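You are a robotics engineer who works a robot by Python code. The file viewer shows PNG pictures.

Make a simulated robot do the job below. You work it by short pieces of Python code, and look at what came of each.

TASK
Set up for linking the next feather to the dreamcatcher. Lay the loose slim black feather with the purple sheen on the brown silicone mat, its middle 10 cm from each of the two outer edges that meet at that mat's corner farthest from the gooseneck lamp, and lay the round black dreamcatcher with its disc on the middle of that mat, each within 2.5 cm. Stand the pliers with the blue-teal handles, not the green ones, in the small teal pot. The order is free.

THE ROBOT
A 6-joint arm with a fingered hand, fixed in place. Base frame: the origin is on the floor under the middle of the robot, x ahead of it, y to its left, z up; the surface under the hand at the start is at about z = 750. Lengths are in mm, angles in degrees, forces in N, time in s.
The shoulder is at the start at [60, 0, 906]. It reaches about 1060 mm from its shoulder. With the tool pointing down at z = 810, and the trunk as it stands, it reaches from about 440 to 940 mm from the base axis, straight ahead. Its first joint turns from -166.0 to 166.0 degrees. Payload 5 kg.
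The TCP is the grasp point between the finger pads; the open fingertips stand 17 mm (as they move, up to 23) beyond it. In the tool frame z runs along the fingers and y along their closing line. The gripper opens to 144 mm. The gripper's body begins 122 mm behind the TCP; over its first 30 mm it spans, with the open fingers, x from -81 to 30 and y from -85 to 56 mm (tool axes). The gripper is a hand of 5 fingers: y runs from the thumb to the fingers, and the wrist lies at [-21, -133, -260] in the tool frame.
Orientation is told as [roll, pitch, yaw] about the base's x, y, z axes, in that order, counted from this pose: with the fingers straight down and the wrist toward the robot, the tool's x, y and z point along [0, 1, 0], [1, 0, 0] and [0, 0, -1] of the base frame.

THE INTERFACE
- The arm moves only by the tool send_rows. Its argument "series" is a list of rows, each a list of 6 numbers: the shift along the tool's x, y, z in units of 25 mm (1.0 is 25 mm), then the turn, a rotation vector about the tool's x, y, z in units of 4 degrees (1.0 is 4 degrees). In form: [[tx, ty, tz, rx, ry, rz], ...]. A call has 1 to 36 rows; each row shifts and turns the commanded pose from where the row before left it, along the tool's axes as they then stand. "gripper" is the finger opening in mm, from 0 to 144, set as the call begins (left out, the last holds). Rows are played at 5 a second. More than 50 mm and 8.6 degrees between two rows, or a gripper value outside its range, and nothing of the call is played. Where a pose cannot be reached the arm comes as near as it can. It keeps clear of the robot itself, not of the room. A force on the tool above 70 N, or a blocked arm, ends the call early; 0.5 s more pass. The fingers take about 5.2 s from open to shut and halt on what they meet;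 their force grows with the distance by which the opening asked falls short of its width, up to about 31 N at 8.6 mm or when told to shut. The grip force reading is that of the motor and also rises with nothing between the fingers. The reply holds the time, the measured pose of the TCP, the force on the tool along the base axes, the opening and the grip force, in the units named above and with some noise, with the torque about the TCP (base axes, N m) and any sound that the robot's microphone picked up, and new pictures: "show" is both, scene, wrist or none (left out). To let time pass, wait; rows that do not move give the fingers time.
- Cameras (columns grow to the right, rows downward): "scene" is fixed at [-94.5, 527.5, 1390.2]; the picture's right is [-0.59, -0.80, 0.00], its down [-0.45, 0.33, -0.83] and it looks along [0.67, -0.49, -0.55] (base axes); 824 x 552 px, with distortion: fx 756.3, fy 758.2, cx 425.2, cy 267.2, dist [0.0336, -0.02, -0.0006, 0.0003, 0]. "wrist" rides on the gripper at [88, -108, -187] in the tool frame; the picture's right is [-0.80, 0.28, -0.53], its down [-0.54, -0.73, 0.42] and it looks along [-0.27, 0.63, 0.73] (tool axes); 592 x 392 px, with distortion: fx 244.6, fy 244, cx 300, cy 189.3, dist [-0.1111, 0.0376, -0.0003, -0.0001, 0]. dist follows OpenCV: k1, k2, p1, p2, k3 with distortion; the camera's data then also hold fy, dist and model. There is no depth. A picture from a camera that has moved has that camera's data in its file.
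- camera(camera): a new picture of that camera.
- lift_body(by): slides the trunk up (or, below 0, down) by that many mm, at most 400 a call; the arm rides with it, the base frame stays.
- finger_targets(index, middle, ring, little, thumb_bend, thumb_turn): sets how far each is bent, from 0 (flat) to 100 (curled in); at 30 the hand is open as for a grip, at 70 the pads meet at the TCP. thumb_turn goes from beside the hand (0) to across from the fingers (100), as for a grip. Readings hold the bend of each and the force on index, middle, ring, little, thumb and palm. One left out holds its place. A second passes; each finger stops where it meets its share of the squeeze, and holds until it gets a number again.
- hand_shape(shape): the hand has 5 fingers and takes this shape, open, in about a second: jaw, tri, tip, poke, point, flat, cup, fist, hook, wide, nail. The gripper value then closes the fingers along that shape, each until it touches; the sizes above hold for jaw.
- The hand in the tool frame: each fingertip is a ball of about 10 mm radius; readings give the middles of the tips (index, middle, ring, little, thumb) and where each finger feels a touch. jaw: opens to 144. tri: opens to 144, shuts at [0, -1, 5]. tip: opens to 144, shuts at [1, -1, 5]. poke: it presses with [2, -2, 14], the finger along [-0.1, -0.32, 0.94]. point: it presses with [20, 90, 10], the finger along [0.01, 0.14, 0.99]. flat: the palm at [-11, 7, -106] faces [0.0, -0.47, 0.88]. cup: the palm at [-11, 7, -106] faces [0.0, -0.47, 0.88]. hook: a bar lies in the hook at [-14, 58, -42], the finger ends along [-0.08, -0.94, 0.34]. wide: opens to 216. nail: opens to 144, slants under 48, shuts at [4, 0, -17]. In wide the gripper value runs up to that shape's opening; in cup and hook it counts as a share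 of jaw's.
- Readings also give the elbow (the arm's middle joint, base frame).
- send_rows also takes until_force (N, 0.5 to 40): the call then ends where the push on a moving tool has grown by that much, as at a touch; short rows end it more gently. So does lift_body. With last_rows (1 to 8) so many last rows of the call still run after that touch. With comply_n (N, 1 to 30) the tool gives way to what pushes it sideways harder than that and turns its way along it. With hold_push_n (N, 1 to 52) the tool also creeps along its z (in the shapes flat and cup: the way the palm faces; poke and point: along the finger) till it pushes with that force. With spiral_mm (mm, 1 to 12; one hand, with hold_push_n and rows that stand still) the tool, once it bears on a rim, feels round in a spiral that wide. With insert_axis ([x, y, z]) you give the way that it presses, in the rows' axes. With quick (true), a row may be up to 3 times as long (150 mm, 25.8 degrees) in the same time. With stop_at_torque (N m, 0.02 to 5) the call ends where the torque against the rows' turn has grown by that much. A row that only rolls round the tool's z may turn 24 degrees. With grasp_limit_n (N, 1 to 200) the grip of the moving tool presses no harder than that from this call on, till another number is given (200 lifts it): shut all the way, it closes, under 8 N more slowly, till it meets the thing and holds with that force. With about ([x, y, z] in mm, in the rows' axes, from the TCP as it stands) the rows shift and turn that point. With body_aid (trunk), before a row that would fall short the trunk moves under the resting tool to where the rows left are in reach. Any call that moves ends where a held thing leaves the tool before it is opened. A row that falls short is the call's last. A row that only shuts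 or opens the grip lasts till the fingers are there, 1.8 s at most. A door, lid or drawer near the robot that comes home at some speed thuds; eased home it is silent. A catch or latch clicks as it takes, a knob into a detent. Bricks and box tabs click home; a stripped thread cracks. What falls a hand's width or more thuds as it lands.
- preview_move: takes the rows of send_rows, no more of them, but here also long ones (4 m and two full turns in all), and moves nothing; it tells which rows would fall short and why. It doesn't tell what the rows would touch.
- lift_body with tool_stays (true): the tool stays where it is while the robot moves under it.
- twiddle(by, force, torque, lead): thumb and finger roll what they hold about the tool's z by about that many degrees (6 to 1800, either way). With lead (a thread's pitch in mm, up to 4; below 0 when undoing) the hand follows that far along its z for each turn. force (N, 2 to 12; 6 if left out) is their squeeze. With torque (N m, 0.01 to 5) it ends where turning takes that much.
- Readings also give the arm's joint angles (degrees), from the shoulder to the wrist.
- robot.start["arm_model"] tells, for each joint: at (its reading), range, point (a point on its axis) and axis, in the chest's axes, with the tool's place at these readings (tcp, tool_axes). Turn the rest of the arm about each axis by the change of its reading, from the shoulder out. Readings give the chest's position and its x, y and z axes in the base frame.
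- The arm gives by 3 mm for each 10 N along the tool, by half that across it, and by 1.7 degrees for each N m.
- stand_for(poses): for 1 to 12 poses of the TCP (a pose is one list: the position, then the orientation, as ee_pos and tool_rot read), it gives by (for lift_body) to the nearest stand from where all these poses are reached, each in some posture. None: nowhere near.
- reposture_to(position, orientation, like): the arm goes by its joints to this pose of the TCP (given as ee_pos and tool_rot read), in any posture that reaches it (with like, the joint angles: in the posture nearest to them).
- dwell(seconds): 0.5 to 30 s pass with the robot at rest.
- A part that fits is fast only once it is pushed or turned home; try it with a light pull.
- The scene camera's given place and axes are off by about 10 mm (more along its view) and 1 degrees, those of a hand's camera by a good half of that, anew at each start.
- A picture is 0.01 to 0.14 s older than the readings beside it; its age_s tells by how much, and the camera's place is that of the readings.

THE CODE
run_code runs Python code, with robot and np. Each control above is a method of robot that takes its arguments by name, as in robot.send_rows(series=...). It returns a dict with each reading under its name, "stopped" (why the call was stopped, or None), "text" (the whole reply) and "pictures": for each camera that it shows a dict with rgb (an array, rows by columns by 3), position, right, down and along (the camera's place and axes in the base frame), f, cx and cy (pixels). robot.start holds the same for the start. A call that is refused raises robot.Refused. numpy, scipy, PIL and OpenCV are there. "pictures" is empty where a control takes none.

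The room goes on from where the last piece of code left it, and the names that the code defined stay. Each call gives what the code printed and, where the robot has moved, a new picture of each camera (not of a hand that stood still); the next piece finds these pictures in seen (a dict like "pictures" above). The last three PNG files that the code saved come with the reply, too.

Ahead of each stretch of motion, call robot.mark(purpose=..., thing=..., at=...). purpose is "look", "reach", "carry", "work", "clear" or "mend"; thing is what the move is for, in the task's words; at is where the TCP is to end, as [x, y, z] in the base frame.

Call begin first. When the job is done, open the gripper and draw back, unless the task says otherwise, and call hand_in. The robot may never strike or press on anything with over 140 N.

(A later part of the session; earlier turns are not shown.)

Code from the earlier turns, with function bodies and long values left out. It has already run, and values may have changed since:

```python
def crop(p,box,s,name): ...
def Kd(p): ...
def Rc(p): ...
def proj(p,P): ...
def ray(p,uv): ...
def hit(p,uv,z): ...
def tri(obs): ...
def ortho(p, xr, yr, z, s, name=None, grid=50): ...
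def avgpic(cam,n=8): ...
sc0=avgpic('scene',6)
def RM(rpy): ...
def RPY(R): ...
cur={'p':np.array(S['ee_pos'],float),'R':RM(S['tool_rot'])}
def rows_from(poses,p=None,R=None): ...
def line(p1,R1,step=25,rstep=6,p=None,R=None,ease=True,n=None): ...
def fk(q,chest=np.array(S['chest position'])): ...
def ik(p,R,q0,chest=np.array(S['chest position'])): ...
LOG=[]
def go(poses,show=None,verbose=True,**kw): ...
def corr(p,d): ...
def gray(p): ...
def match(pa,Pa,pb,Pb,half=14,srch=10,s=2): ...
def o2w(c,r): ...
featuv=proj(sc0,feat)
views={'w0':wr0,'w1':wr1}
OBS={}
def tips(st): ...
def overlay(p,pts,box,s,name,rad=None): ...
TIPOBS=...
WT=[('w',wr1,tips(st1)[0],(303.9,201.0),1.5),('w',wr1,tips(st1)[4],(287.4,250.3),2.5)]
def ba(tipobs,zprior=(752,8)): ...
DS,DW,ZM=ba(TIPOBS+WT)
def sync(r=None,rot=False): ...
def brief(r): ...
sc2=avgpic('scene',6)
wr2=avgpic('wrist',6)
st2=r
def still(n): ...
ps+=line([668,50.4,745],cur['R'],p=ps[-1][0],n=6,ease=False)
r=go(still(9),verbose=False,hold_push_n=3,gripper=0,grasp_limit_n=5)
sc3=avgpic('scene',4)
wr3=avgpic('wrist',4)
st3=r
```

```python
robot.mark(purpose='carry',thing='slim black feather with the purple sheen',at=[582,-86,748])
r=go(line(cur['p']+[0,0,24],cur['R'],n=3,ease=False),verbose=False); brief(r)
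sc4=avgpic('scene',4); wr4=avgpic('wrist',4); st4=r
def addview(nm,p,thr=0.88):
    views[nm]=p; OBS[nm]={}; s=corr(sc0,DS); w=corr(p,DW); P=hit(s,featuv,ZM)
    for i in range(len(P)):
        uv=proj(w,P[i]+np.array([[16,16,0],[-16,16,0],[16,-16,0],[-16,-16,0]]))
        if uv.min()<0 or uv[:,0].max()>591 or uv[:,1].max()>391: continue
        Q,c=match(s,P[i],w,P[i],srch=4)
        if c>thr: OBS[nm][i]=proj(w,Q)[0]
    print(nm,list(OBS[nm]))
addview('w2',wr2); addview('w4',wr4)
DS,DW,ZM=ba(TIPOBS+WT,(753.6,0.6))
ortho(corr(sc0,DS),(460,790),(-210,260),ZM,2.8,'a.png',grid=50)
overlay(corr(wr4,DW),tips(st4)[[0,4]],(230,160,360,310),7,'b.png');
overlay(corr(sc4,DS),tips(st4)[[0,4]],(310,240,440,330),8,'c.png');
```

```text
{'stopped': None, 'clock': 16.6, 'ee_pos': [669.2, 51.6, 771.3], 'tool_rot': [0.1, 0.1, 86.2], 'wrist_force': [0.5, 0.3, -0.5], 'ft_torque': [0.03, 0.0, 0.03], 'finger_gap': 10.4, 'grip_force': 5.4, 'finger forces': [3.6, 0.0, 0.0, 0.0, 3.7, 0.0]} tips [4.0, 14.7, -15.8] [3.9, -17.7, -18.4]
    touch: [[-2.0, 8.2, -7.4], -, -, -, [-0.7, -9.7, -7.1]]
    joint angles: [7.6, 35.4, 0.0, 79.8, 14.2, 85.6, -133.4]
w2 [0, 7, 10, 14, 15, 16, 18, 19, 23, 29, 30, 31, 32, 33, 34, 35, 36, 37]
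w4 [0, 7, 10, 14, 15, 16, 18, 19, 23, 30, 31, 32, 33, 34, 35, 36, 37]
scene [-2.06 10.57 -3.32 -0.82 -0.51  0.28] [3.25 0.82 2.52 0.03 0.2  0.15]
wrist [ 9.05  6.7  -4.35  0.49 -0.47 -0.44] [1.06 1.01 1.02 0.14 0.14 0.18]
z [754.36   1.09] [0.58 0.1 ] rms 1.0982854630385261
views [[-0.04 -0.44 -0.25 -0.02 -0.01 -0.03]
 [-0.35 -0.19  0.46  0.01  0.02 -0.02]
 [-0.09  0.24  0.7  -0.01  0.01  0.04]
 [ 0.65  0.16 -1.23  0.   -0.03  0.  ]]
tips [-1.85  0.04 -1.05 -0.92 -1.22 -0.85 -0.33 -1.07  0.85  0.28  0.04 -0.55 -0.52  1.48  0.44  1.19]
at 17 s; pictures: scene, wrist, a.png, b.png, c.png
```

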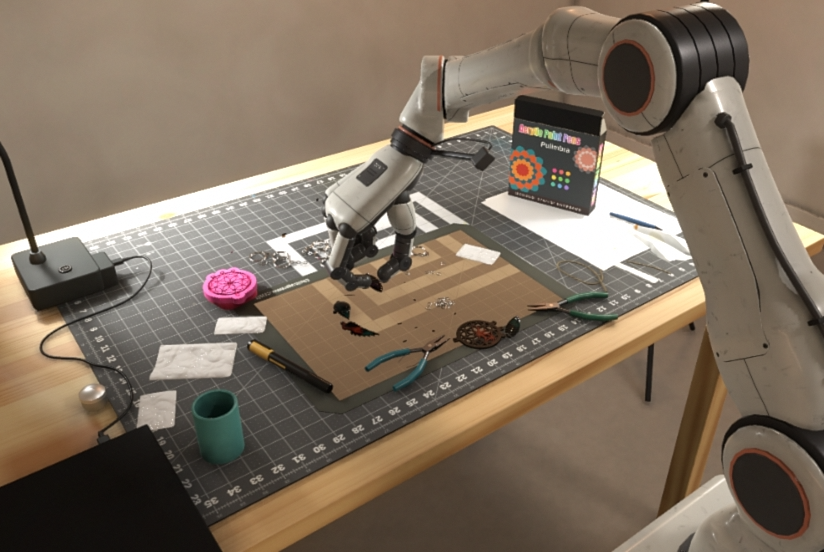

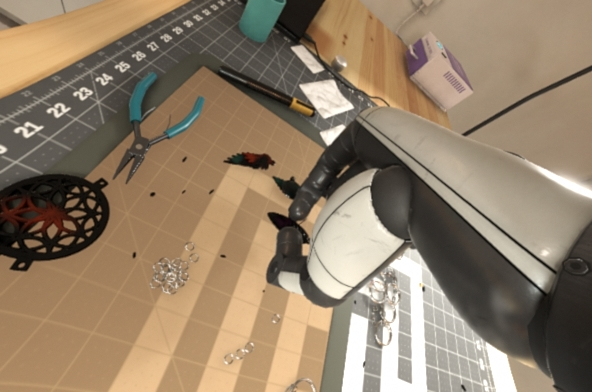

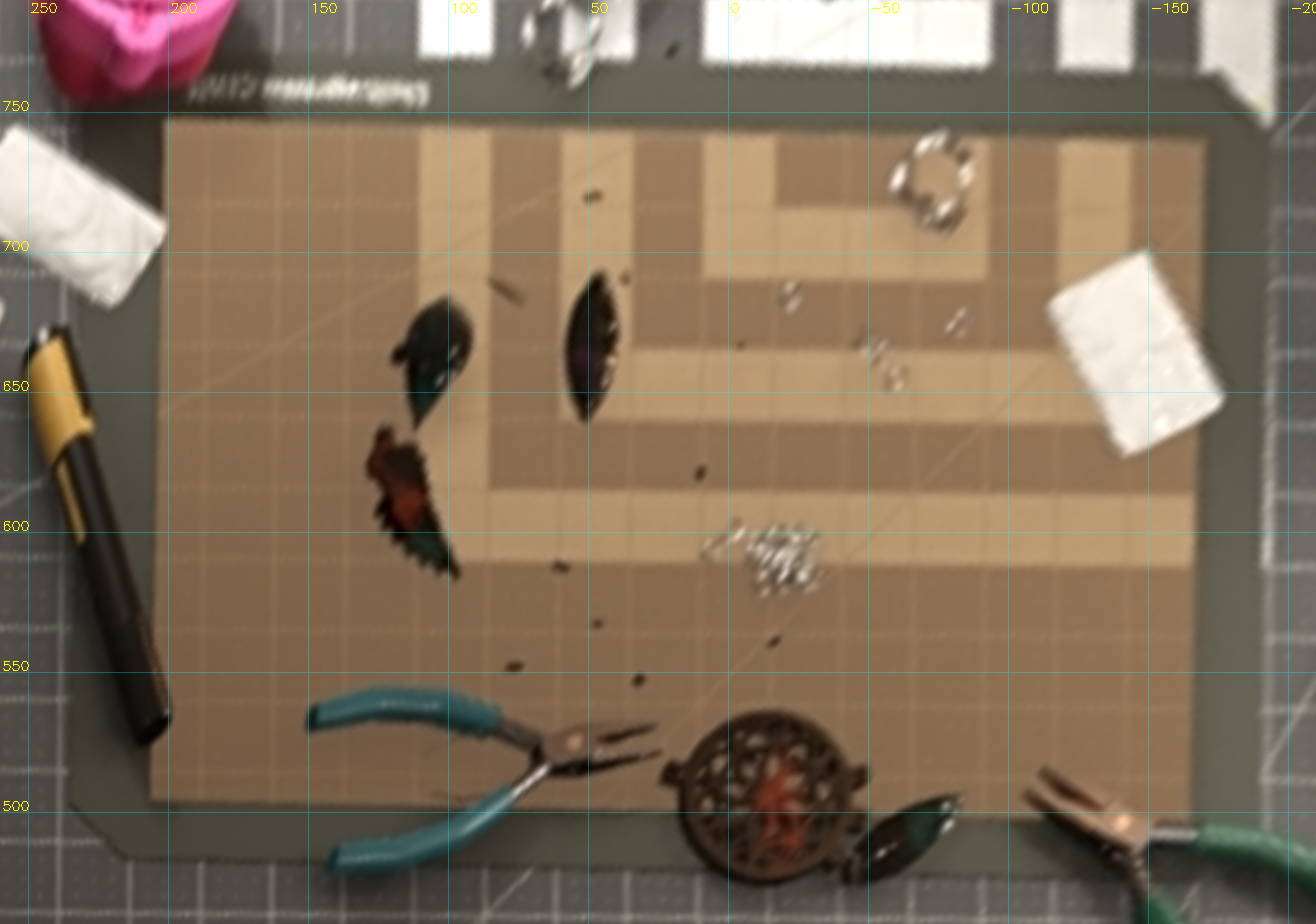

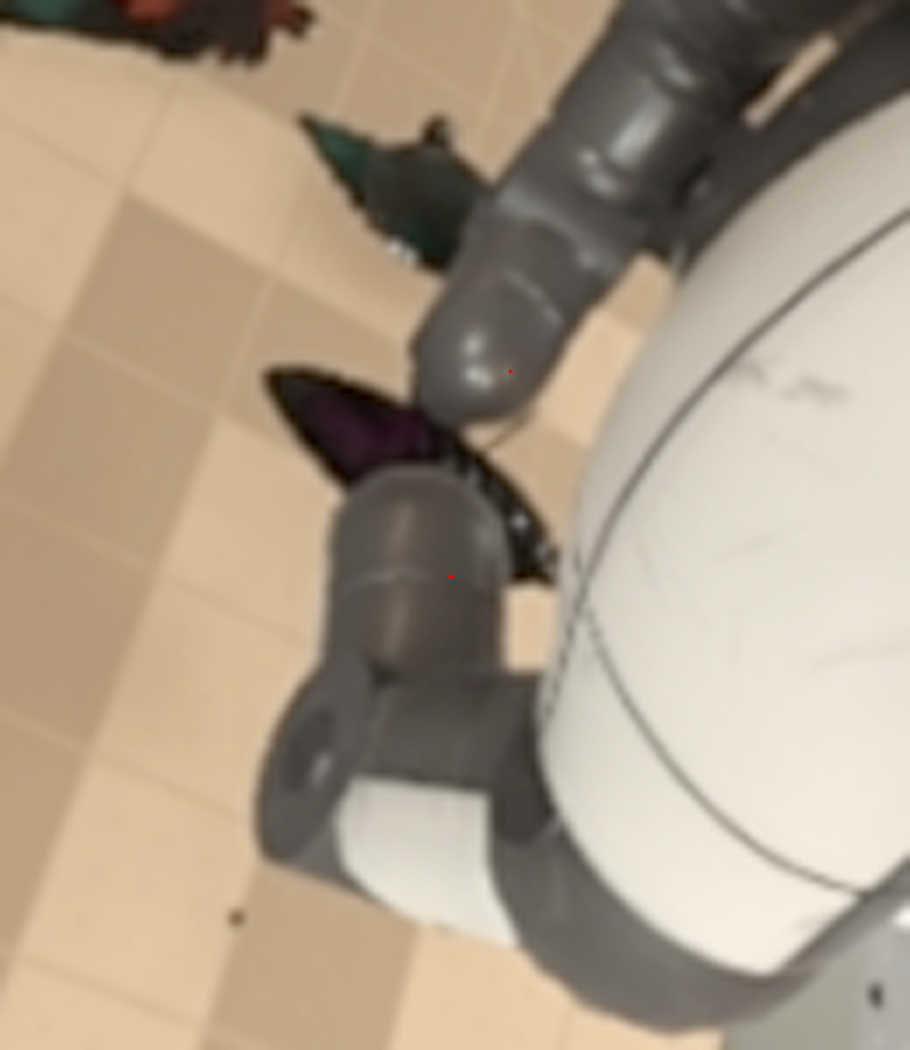

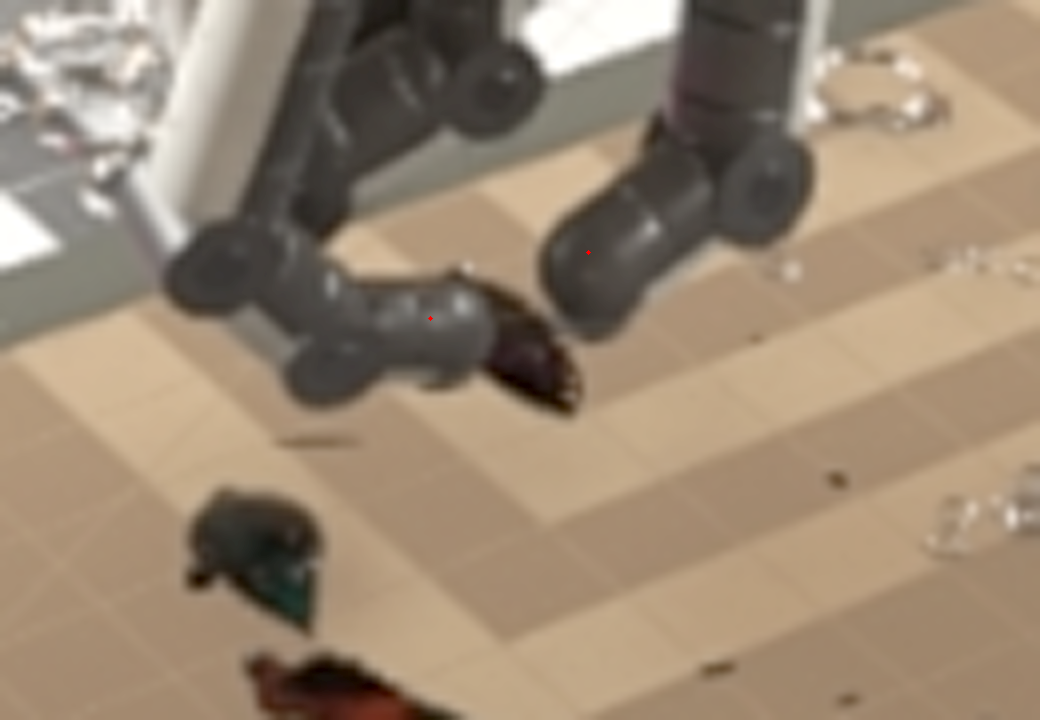

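```python
off=RM(st3['tool_rot']).T@(np.array([665,50,755])-st3['ee_pos']); print(off)
Rf=RM([0,0,55]); T=np.array([577.5,-89,755])-Rf@off; print(T)
robot.mark(purpose='carry',thing='slim black feather with the purple sheen',at=[float(v) for v in T])
sync()
ps=line([T[0],T[1],cur['p'][2]],Rf,22,5)
n=len(ps)
zs=np.interp(np.arange(1,n+1)/n,[0,.3,.6,.85,1],[771,779,779,768,758])
ps=[(np.array([p[0],p[1],z]),R) for (p,R),z in zip(ps,zs)]
r=go(ps,verbose=False); brief(r)
sc5=avgpic('scene',4); wr5=avgpic('wrist',4); st5=r
overlay(corr(wr5,DW),tips(st5)[[0,4]],(230,160,360,310),7,'b.png');
```

```text
[ 3.4  -0.14 -7.6 ]
[580.37 -90.83 747.4 ]
{'stopped': None, 'clock': 19.5, 'ee_pos': [578.2, -91.6, 757.0], 'tool_rot': [0.2, -0.1, 55.1], 'wrist_force': [1.0, -0.4, 0.3], 'ft_torque': [0.02, -0.04, -0.02], 'finger_gap': 9.3, 'grip_force': 5.2, 'finger forces': [4.5, 0.0, 0.0, 0.0, 4.5, 0.0]} tips [4.6, 13.2, -15.4] [2.8, -18.2, -17.2]
    touch: [[-2.0, 7.2, -7.0], -, -, -, [-2.7, -9.9, -6.2]]
    joint angles: [24.9, 19.0, 0.0, 107.0, 27.4, 66.2, -124.9]
at 19 s; pictures: scene, wrist, b.png
```

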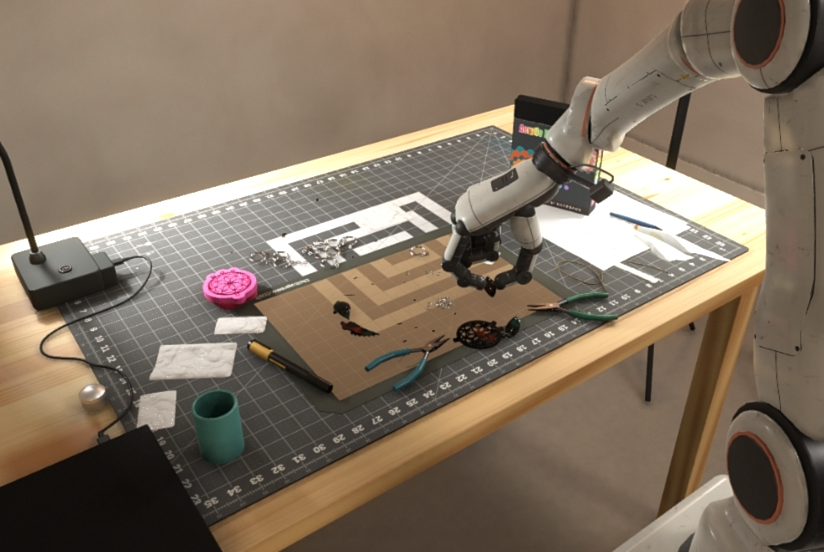

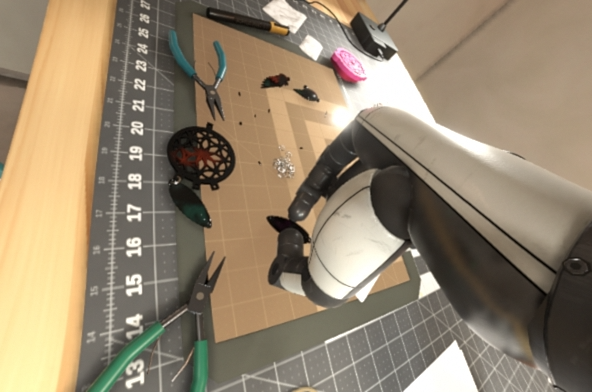

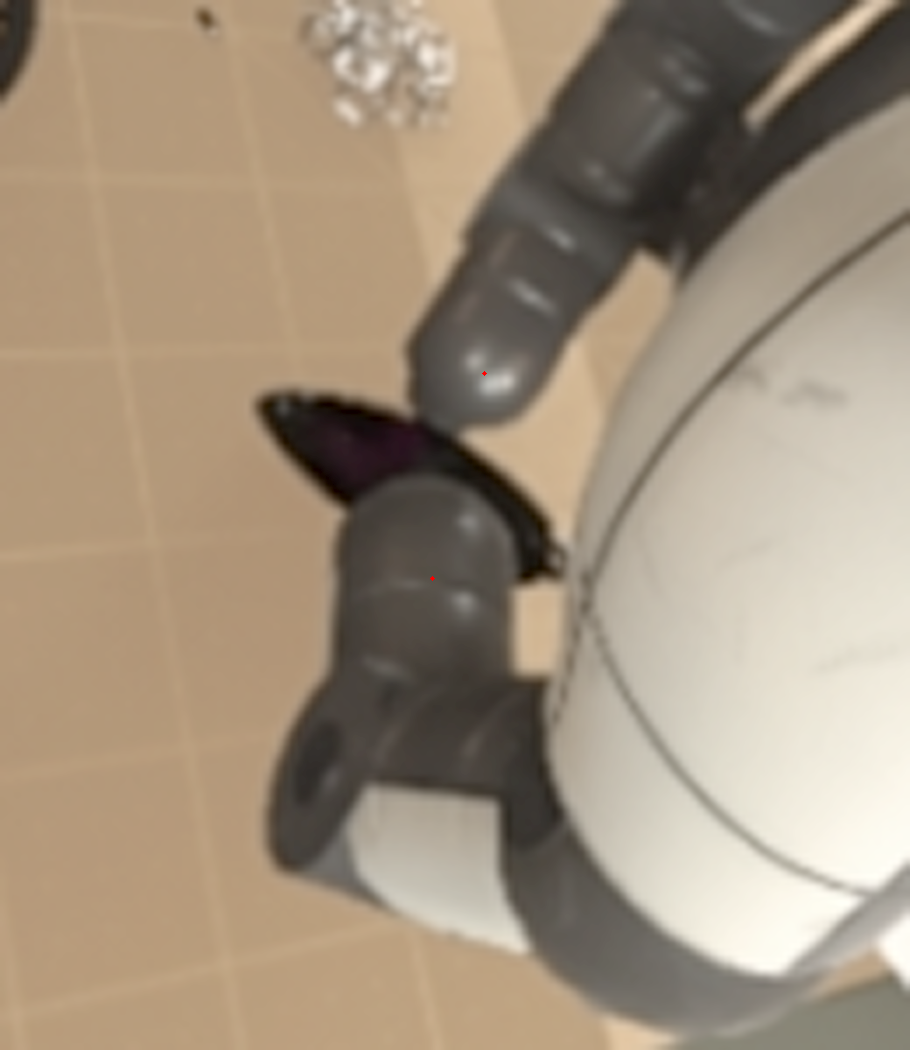

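```python
sync()
ps=line([580.5,-90.3,751],cur['R'],n=2,ease=False); ps+=line([580.5,-90.3,747],cur['R'],p=ps[-1][0],n=3,ease=False)
r=go(ps,verbose=False,until_force=2.0); brief(r)
robot.mark(purpose='clear',thing='slim black feather with the purple sheen',at=[580,-90,780])
r=go(still(1),verbose=False,gripper=28); brief(r)
r=go(line(cur['p']+[0,0,32],cur['R'],n=4),verbose=False); brief(r)
sc6=avgpic('scene',6); wr6=avgpic('wrist',6); st6=r
addview('w5',wr5); addview('w6',wr6); OBS.pop('w4')
DS,DW,ZM=ba(TIPOBS+WT,(753.6,0.6))
ortho(corr(wr6,DW),(440,640),(-210,60),ZM,4.5,'a.png',grid=50)
ortho(corr(wr6,DW),(460,550),(-95,40),ZM+3,9,'b.png',grid=10)
overlay(corr(wr5,DW),[],(150,110,260,240),8,'c.png');
```

```text
{'stopped': "stopped in row 5: the force on the tool changed by as much as was asked; the commanded pose now lies on the row's line, as far along as the tool got", 'clock': 21.2, 'ee_pos': [582.0, -90.3, 749.0], 'tool_rot': [0.2, 0.0, 55.1], 'wrist_force': [0.5, -0.2, -0.8], 'ft_torque': [-0.03, 0.02, 0.0], 'finger_gap': 9.3, 'grip_force': 4.9, 'finger forces': [4.8, 0.0, 0.1, 0.1, 4.5, 0.1]} tips [4.6, 13.2, -15.4] [2.8, -18.2, -17.2]
    touch: [[-1.0, 7.1, -6.7], -, -, -, [-3.0, -10.0, -5.8]]
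    joint angles: [24.6, 19.9, 0.0, 107.0, 28.2, 65.2, -125.2]
    stopped in row 5: the force on the tool changed by as much as was asked; the commanded pose now lies on the row's line, as far along as the tool got
{'stopped': None, 'clock': 22.9, 'ee_pos': [582.0, -90.4, 749.0], 'tool_rot': [0.2, 0.0, 55.1], 'wrist_force': [0.3, -0.5, 0.1], 'ft_torque': [0.0, -0.04, 0.02], 'finger_gap': 27.9, 'grip_force': 0.0, 'finger forces': [0.3, 0.1, 0.0, 0.1, 0.0, 0.0]} tips [2.8, 23.7, -15.9] [2.9, -25.6, -16.9]
    mean force: [0.14, -0.18, 0.1]
    joint angles: [24.6, 19.9, 0.0, 107.0, 28.2, 65.2, -125.2]
{'stopped': None, 'clock': 24.2, 'ee_pos': [581.6, -90.8, 780.8], 'tool_rot': [0.1, 0.0, 55.1], 'wrist_force': [0.5, 0.2, 0.4], 'ft_torque': [-0.02, 0.03, -0.01], 'finger_gap': 28.2, 'grip_force': 0.0, 'finger forces': [0.1, 0.1, 0.0, 0.0, 0.0, 0.0]} tips [2.8, 23.7, -15.9] [2.9, -25.6, -16.9]
    joint angles: [24.7, 17.3, 0.0, 105.6, 25.2, 68.7, -123.0]
w5 [0, 1, 7, 11, 14, 15, 16, 18, 33, 34, 35, 36, 37, 38, 39, 40, 41, 42, 43]
w6 [0, 7, 11, 14, 15, 16, 17, 18, 32, 33, 34, 35, 36, 37, 38, 39, 40, 41, 42, 43]
scene [ 0.31  9.86 -0.39 -0.81 -0.33  0.42] [2.23 0.72 1.74 0.03 0.14 0.09]
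wrist [ 9.41  7.24 -2.82  0.4  -0.39 -0.25] [0.82 0.72 0.78 0.09 0.1  0.12]
z [754.56   1.24] [0.59 0.08] rms 0.9994177058822816
views [[ 0.03 -0.49 -0.22 -0.03 -0.02 -0.02]
 [-0.03 -0.09 -0.01 -0.   -0.01 -0.02]
 [ 0.33  0.23  0.16 -0.02 -0.02  0.04]
 [ 0.37  0.02  1.    0.02 -0.03 -0.01]
 [-0.81  0.09 -0.71  0.02  0.08  0.01]]
tips [-1.94 -0.18 -1.03 -1.12 -1.1  -1.04 -0.56 -0.9   1.17  0.37  0.35 -0.47 -0.54  1.46  0.29  1.29]
at 24 s; pictures: scene, wrist, a.png, b.png, c.png
```

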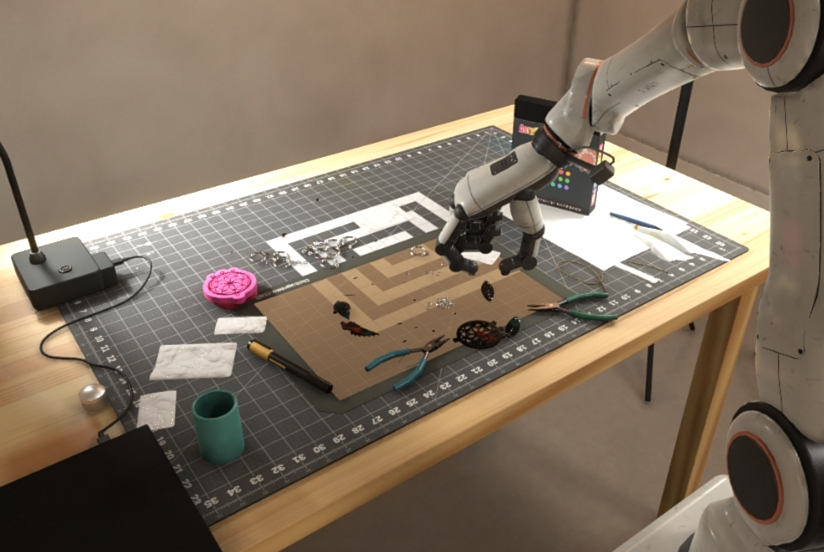

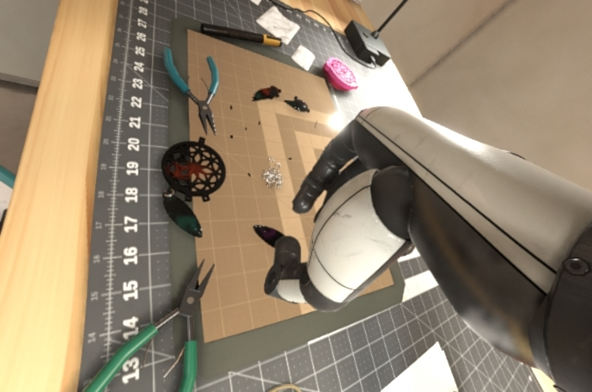

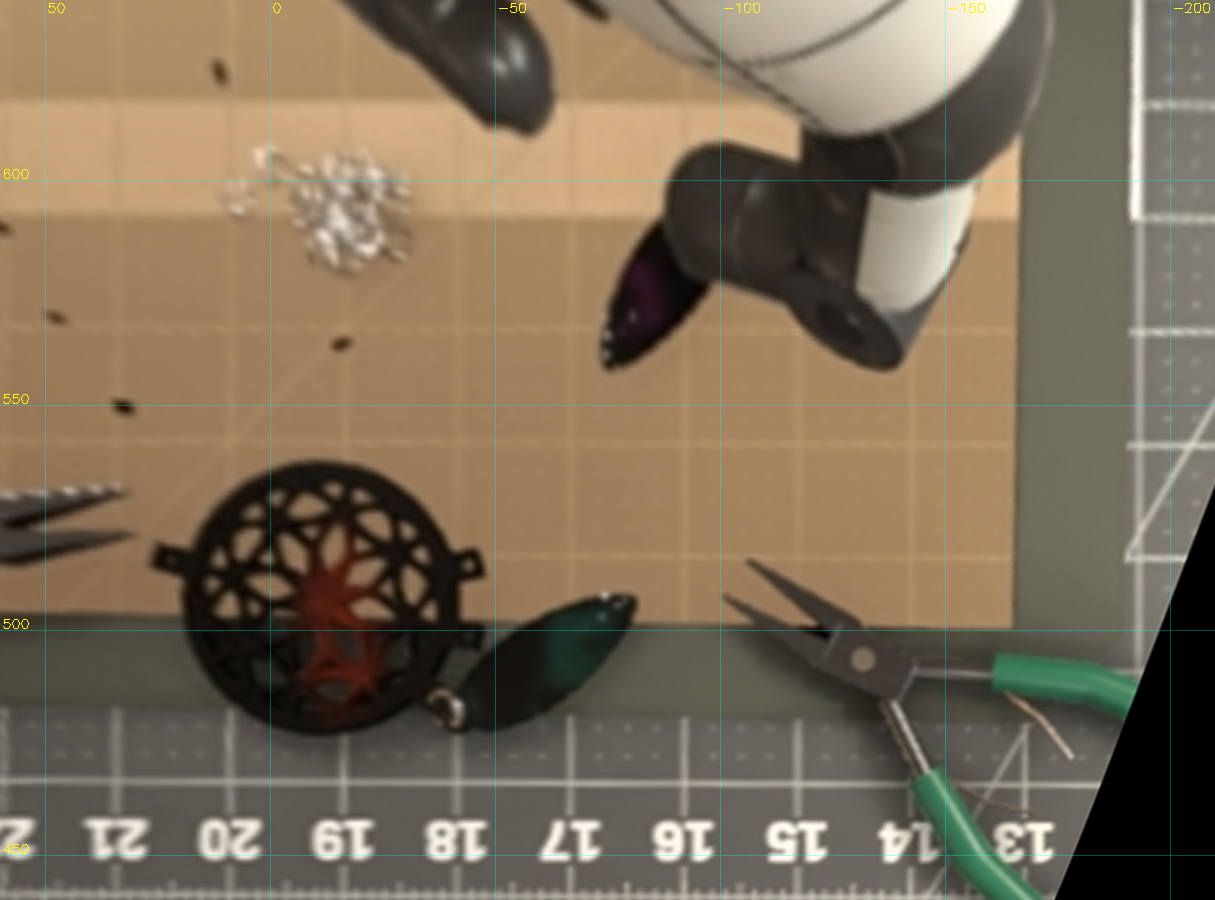

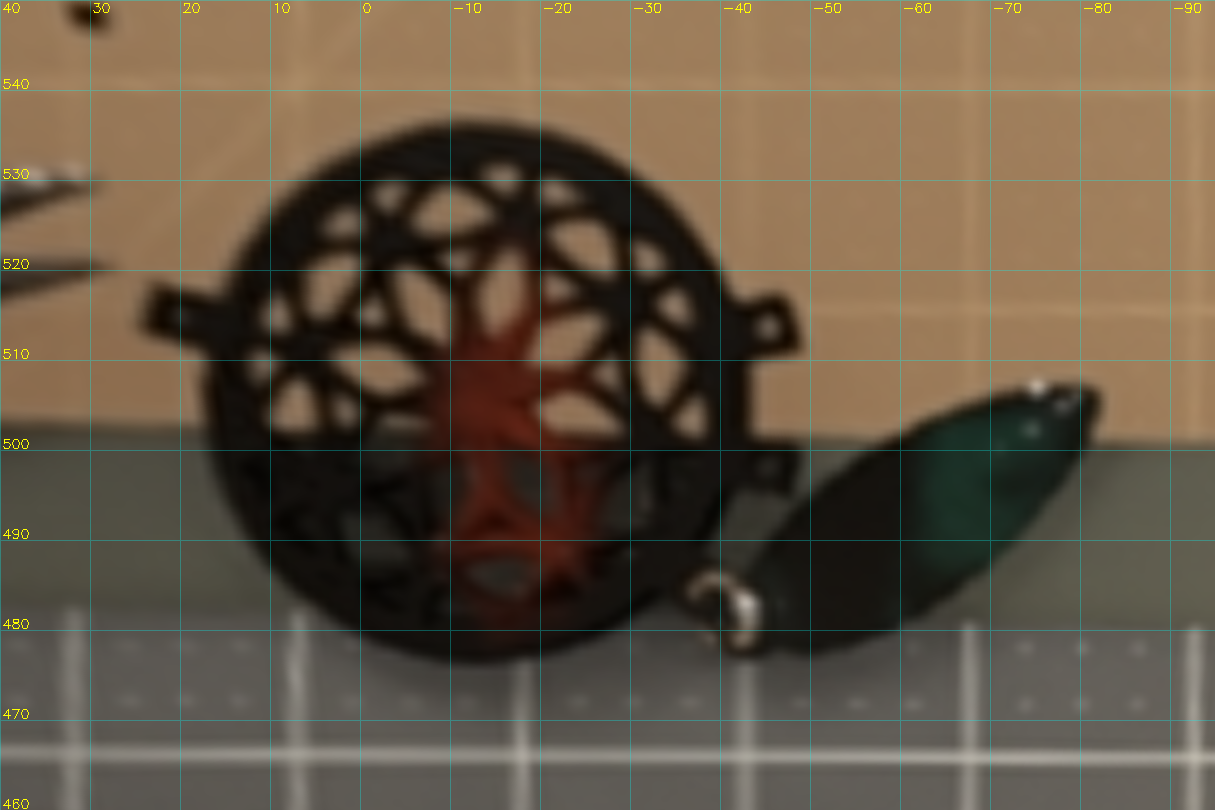

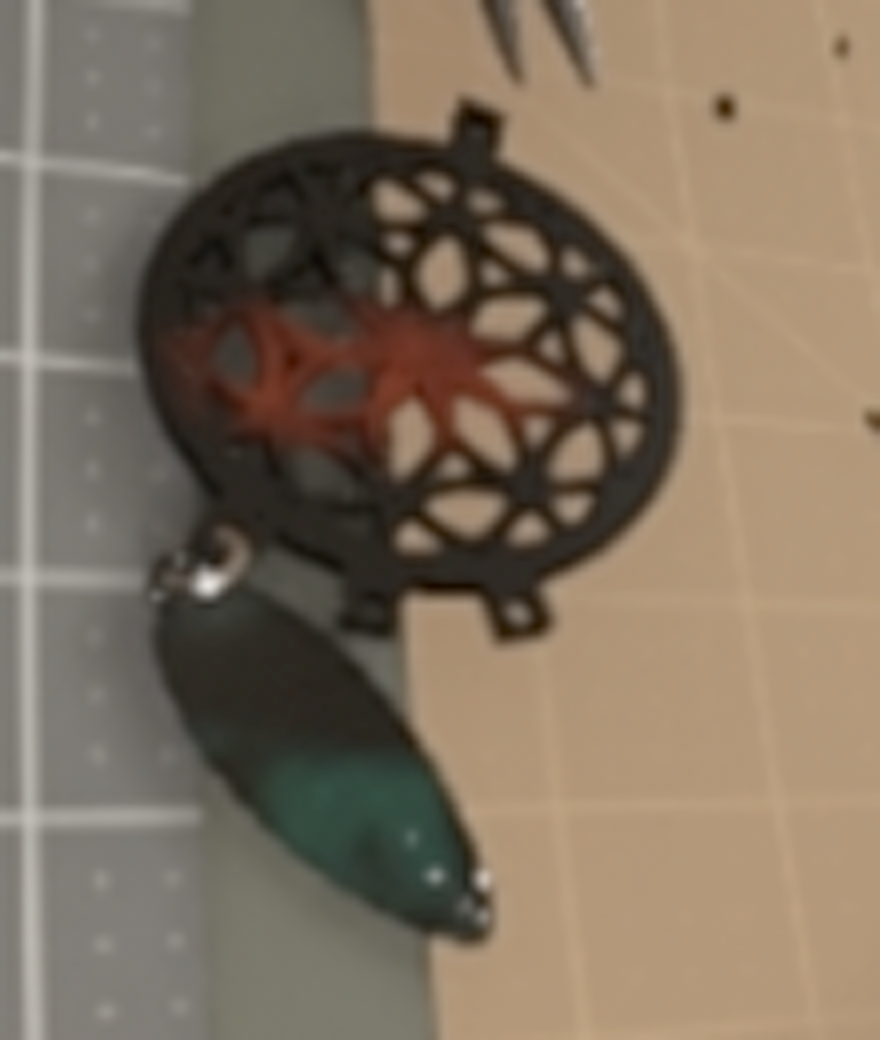

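```python
Rd=RM([0,0,15]); C=np.array([506.3,-12.8,0])
T=C-Rd@np.array([2.5,-1,0]); T[2]=778
robot.mark(purpose='reach',thing='round black dreamcatcher',at=[float(T[0]),float(T[1]),752])
sync()
ps=line(T,Rd,18,5.5)
print(robot.preview_move(series=rows_from(ps))['text'])
r=go(ps,verbose=False,gripper=62); brief(r); print(r['bend'])
sc7=avgpic('scene',6); wr7=avgpic('wrist',6); st7=r
overlay(corr(wr7,DW),tips(st7)[[0,4]],(200,150,370,330),6,'a.png',10);
overlay(corr(sc7,DS),tips(st7)[[0,4]],(410,250,560,370),7,'b.png',10);
ortho(corr(wr7,DW),(450,570),(-95,50),ZM+3,8,'c.png',grid=10);
```

```text
every row is in reach
fingertips at the last pose, as now bent (base frame): [[531.0, -5.0, 794.0], [506.0, -26.0, 845.0], [507.0, -50.0, 856.0], [510.0, -67.0, 866.0], [482.0, -17.0, 795.0]]
{'stopped': None, 'clock': 26.8, 'ee_pos': [508.4, -12.6, 778.2], 'tool_rot': [0.0, -0.1, 14.9], 'wrist_force': [0.9, 0.0, -0.3], 'ft_torque': [-0.02, -0.05, 0.0], 'finger_gap': 61.9, 'grip_force': 0.1, 'finger forces': [0.1, 0.1, 0.0, 0.0, 0.0, 0.0]} tips [-0.3, 41.5, -3.8] [-0.6, -41.7, -4.8]
    joint angles: [11.9, -9.0, 0.0, 137.1, 36.0, 27.3, -69.3]
[56.0, 93.0, 95.0, 96.0, 48.0, 100.0]
at 27 s; pictures: scene, wrist, a.png, b.png, c.png
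```

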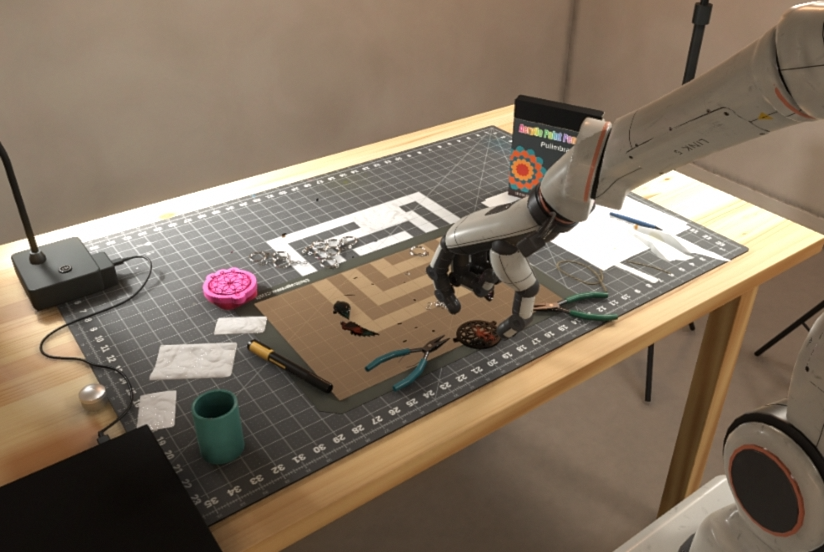

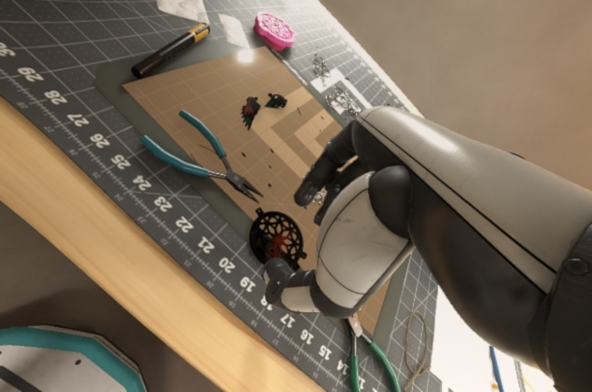

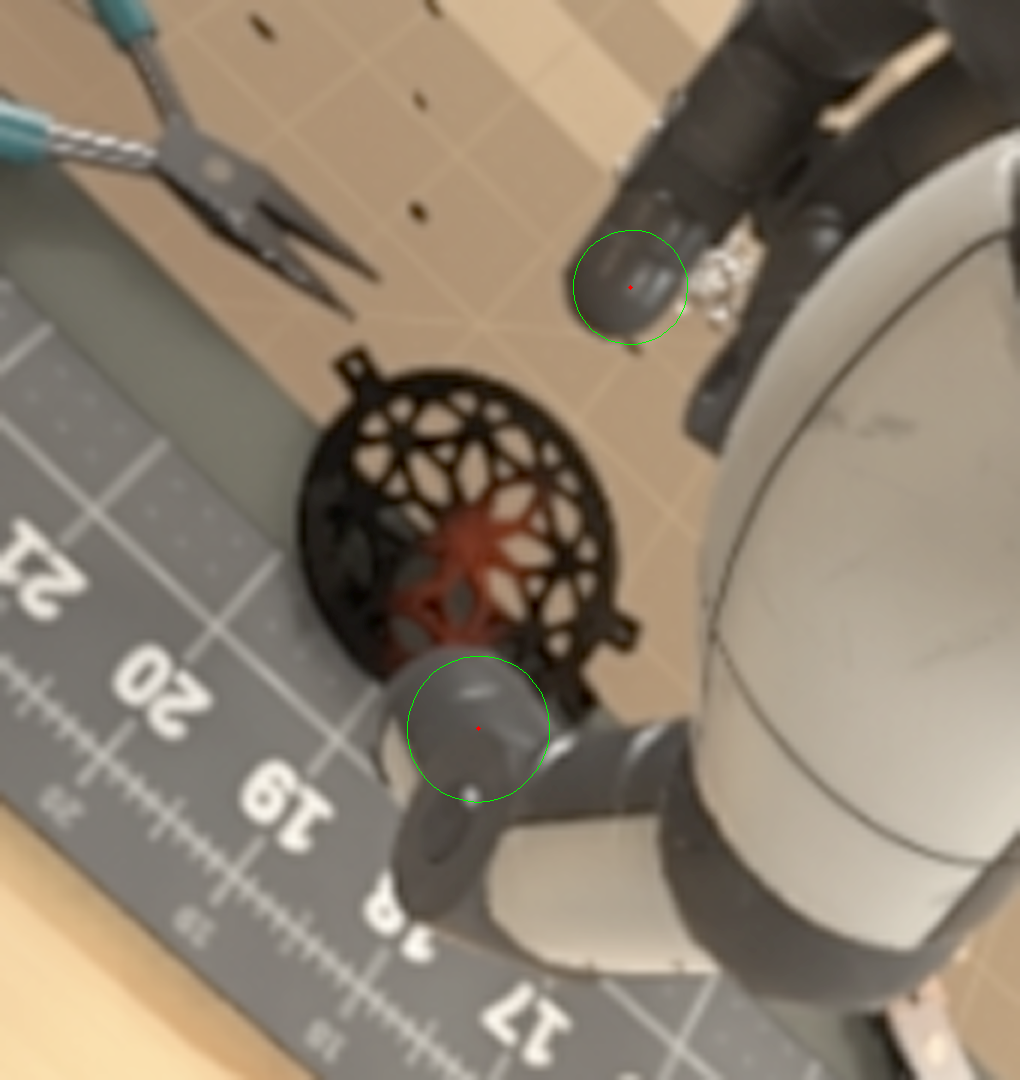

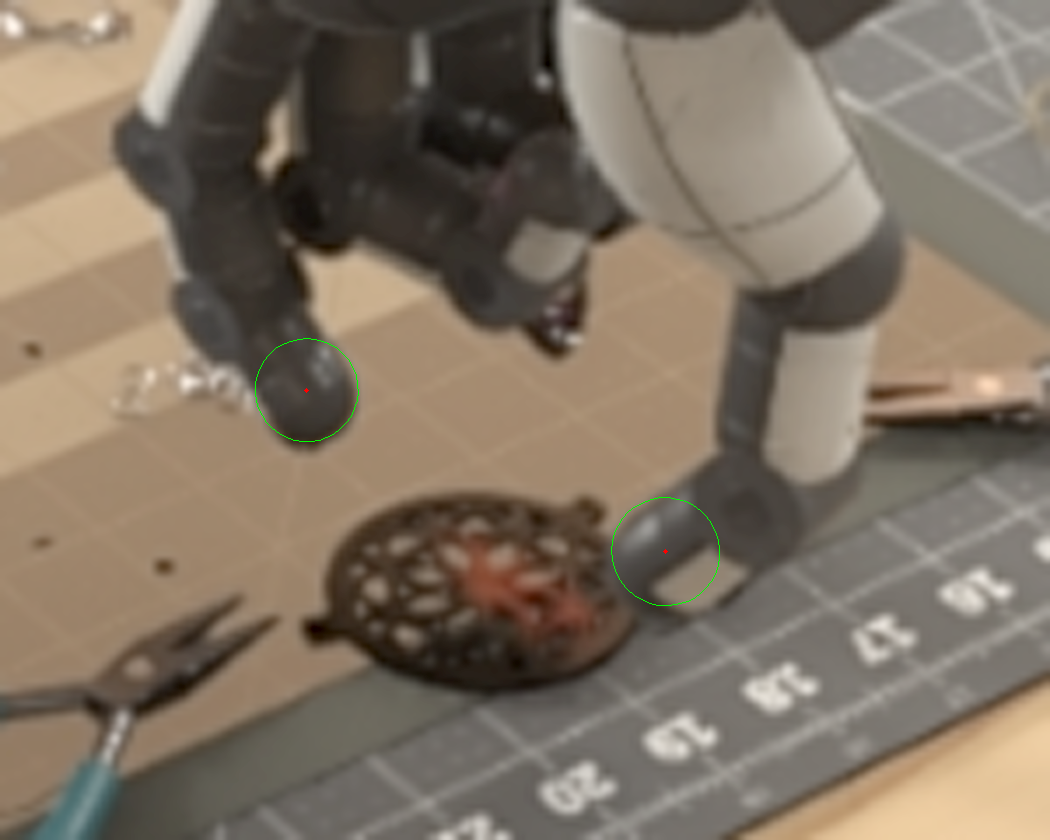

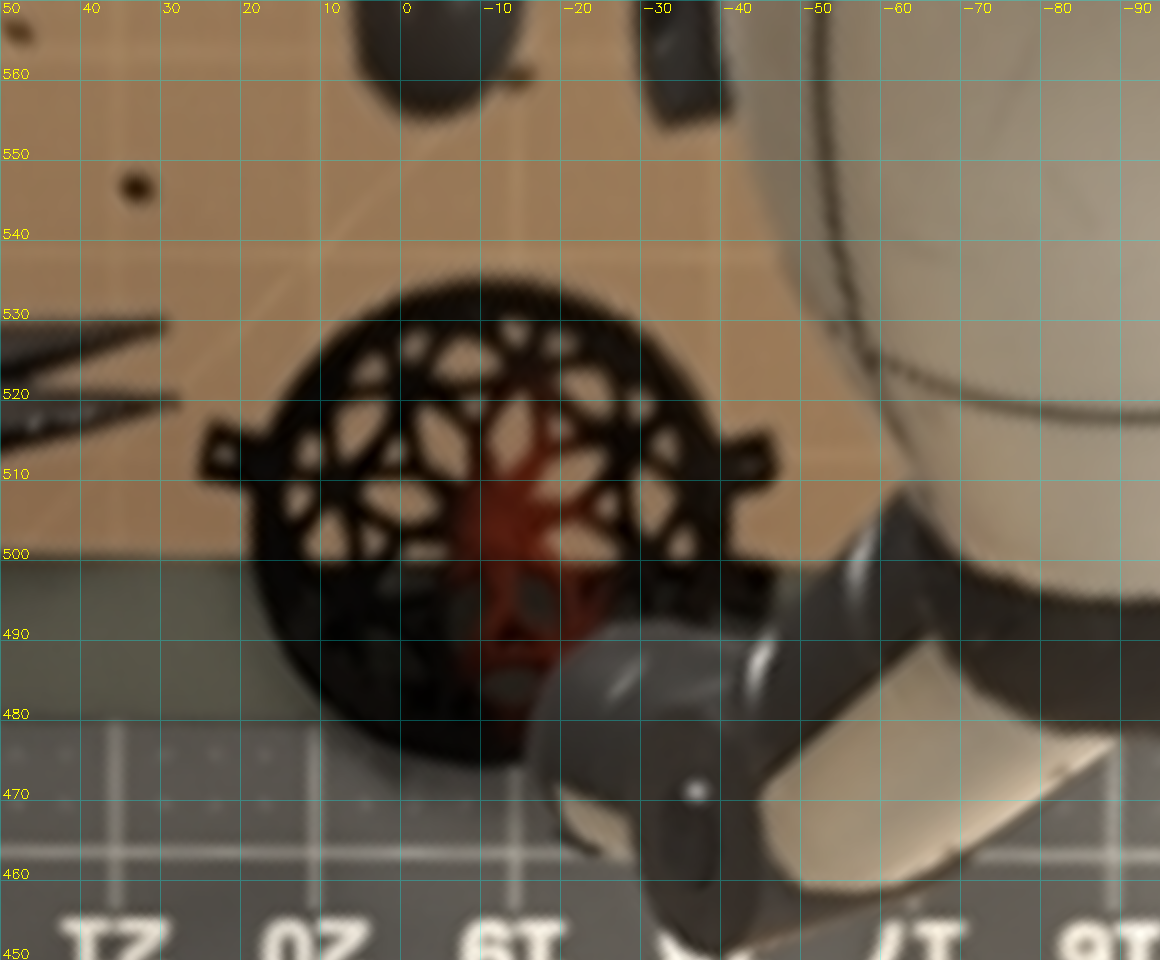

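```python
robot.mark(purpose='reach',thing='round black dreamcatcher',at=[505.3,-11.5,759])
sync()
ps=line([505.3,-11.5,767],cur['R'],n=3,ease=False); ps+=line([505.3,-11.5,756],cur['R'],p=ps[-1][0],n=6,ease=False)
r=go(ps,verbose=False,until_force=2.0); brief(r)
sc8=avgpic('scene',4); wr8=avgpic('wrist',4); st8=r
overlay(corr(wr8,DW),tips(st8)[[0,4]],(200,150,370,330),6,'a.png');
overlay(corr(sc8,DS),tips(st8)[[0,4]],(410,270,560,370),7,'b.png');
```

```text
{'stopped': "stopped in row 7: the force on the tool changed by as much as was asked; the commanded pose now lies on the row's line, as far along as the tool got", 'clock': 28.7, 'ee_pos': [505.1, -11.6, 763.1], 'tool_rot': [0.0, -0.1, 15.0], 'wrist_force': [0.0, 0.0, 1.9], 'ft_torque': [0.0, -0.06, 0.03], 'finger_gap': 62.3, 'grip_force': 0.0, 'finger forces': [2.5, 0.1, 0.0, 0.0, 0.0, 0.0]} tips [0.1, 39.3, -2.8] [0.3, -43.1, -5.4]
    touch: [[4.9, 39.9, 8.9], -, -, -, -]
    joint angles: [11.9, -7.6, 0.0, 138.4, 41.2, 25.2, -73.8]
    stopped in row 7: the force on the tool changed by as much as was asked; the commanded pose now lies on the row's line, as far along as the tool got
at 29 s; pictures: scene, wrist, a.png, b.png
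```

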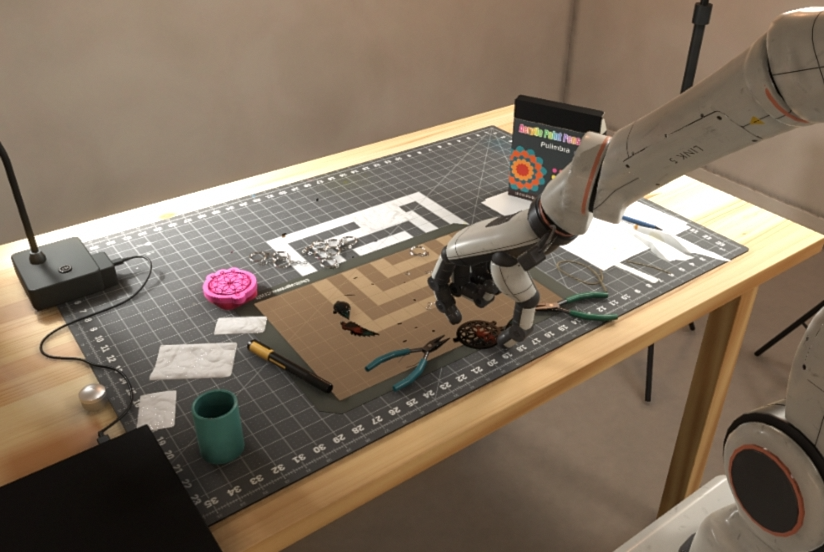

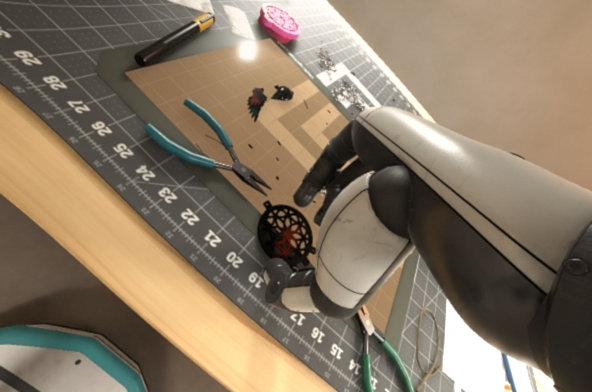

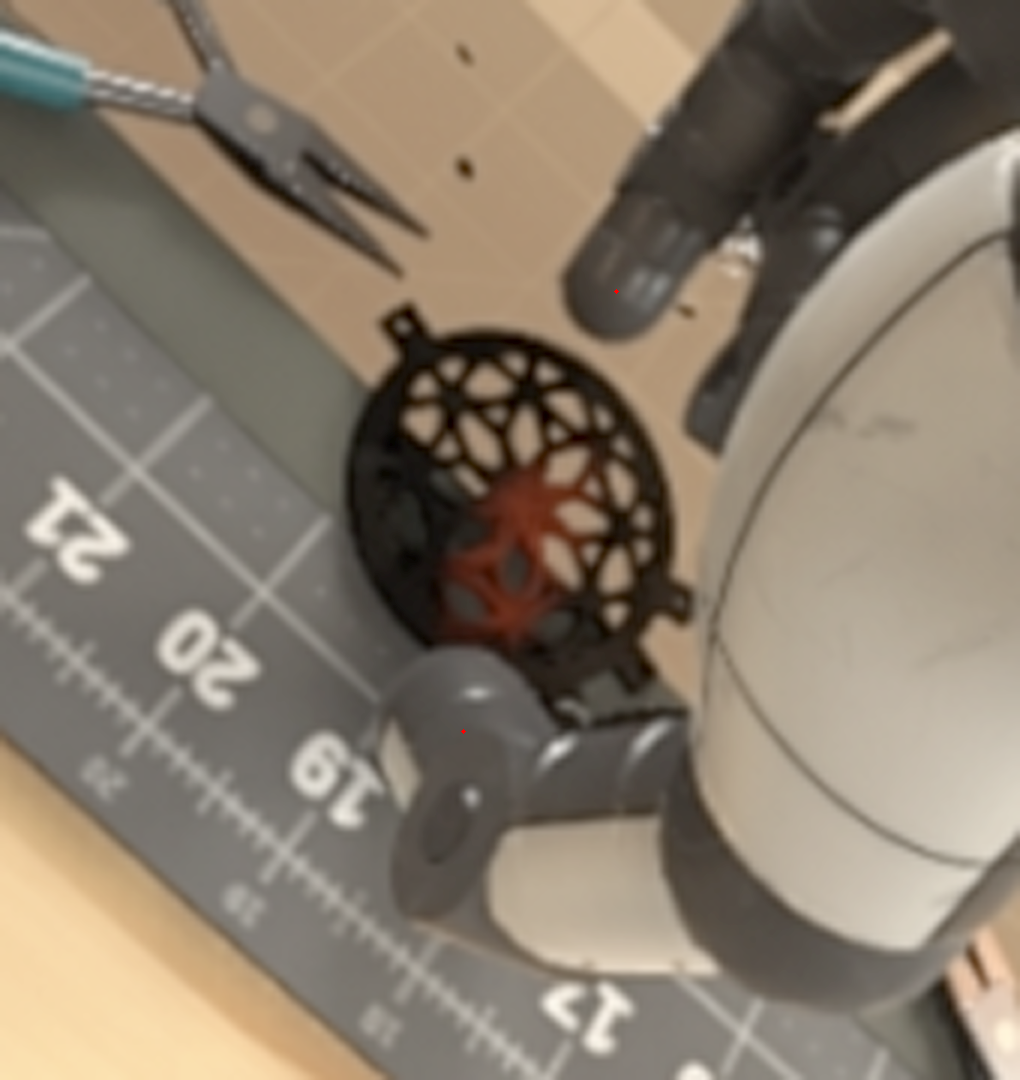

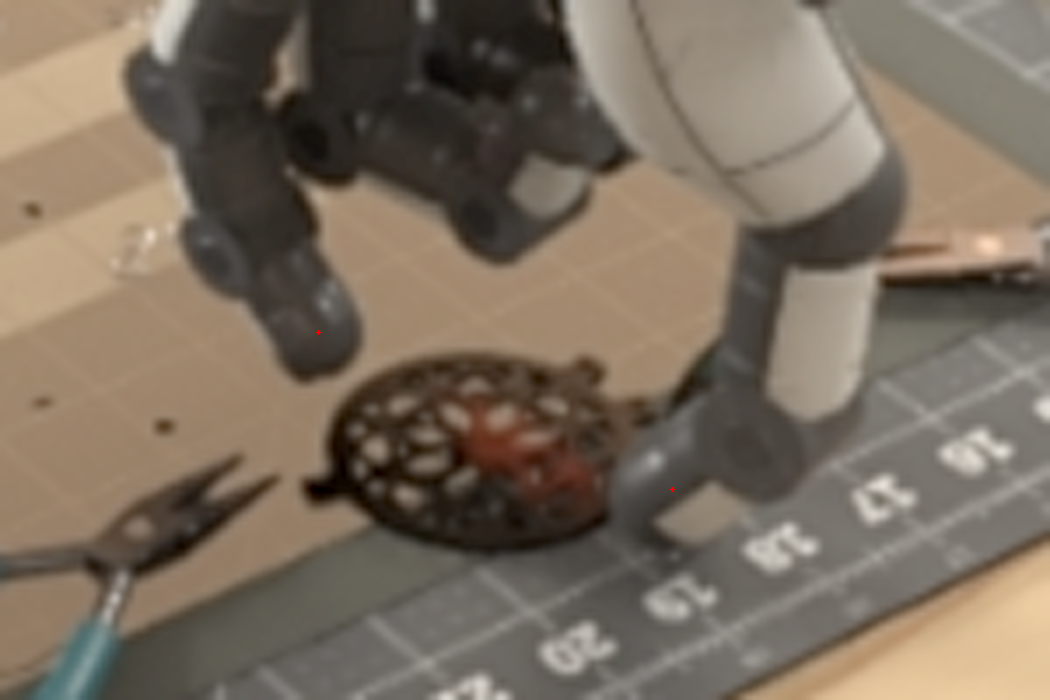

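```python
robot.mark(purpose='reach',thing='round black dreamcatcher',at=[505.3,-11.5,755])
ps=still(2)+line([505.3,-11.5,752],cur['R'],n=7,ease=False)
r=go(ps,verbose=False,until_force=2.5,gripper=55); brief(r)
sc8=avgpic('scene',4); wr8=avgpic('wrist',4); st8=r
overlay(corr(wr8,DW),tips(st8)[[0,4]],(200,150,370,330),6,'a.png');
overlay(corr(sc8,DS),tips(st8)[[0,4]],(410,270,560,370),7,'b.png');
```

```text
{'stopped': "stopped in row 9: the force on the tool changed by as much as was asked; the commanded pose now lies on the row's line, as far along as the tool got", 'clock': 31.6, 'ee_pos': [505.9, -12.8, 754.8], 'tool_rot': [0.0, -0.1, 15.0], 'wrist_force': [0.0, 0.7, 1.6], 'ft_torque': [0.06, -0.08, 0.01], 'finger_gap': 54.9, 'grip_force': 0.1, 'finger forces': [1.1, 0.0, 0.0, 0.0, 0.1, 0.0]} tips [0.6, 38.2, -10.4] [1.1, -38.8, -11.2]
    touch: [[6.2, 35.4, 1.0], -, -, -, -]
    joint angles: [12.0, -6.8, 0.0, 138.8, 43.8, 24.3, -76.2]
    stopped in row 9: the force on the tool changed by as much as was asked; the commanded pose now lies on the row's line, as far along as the tool got
at 32 s; pictures: scene, wrist, a.png, b.png
```

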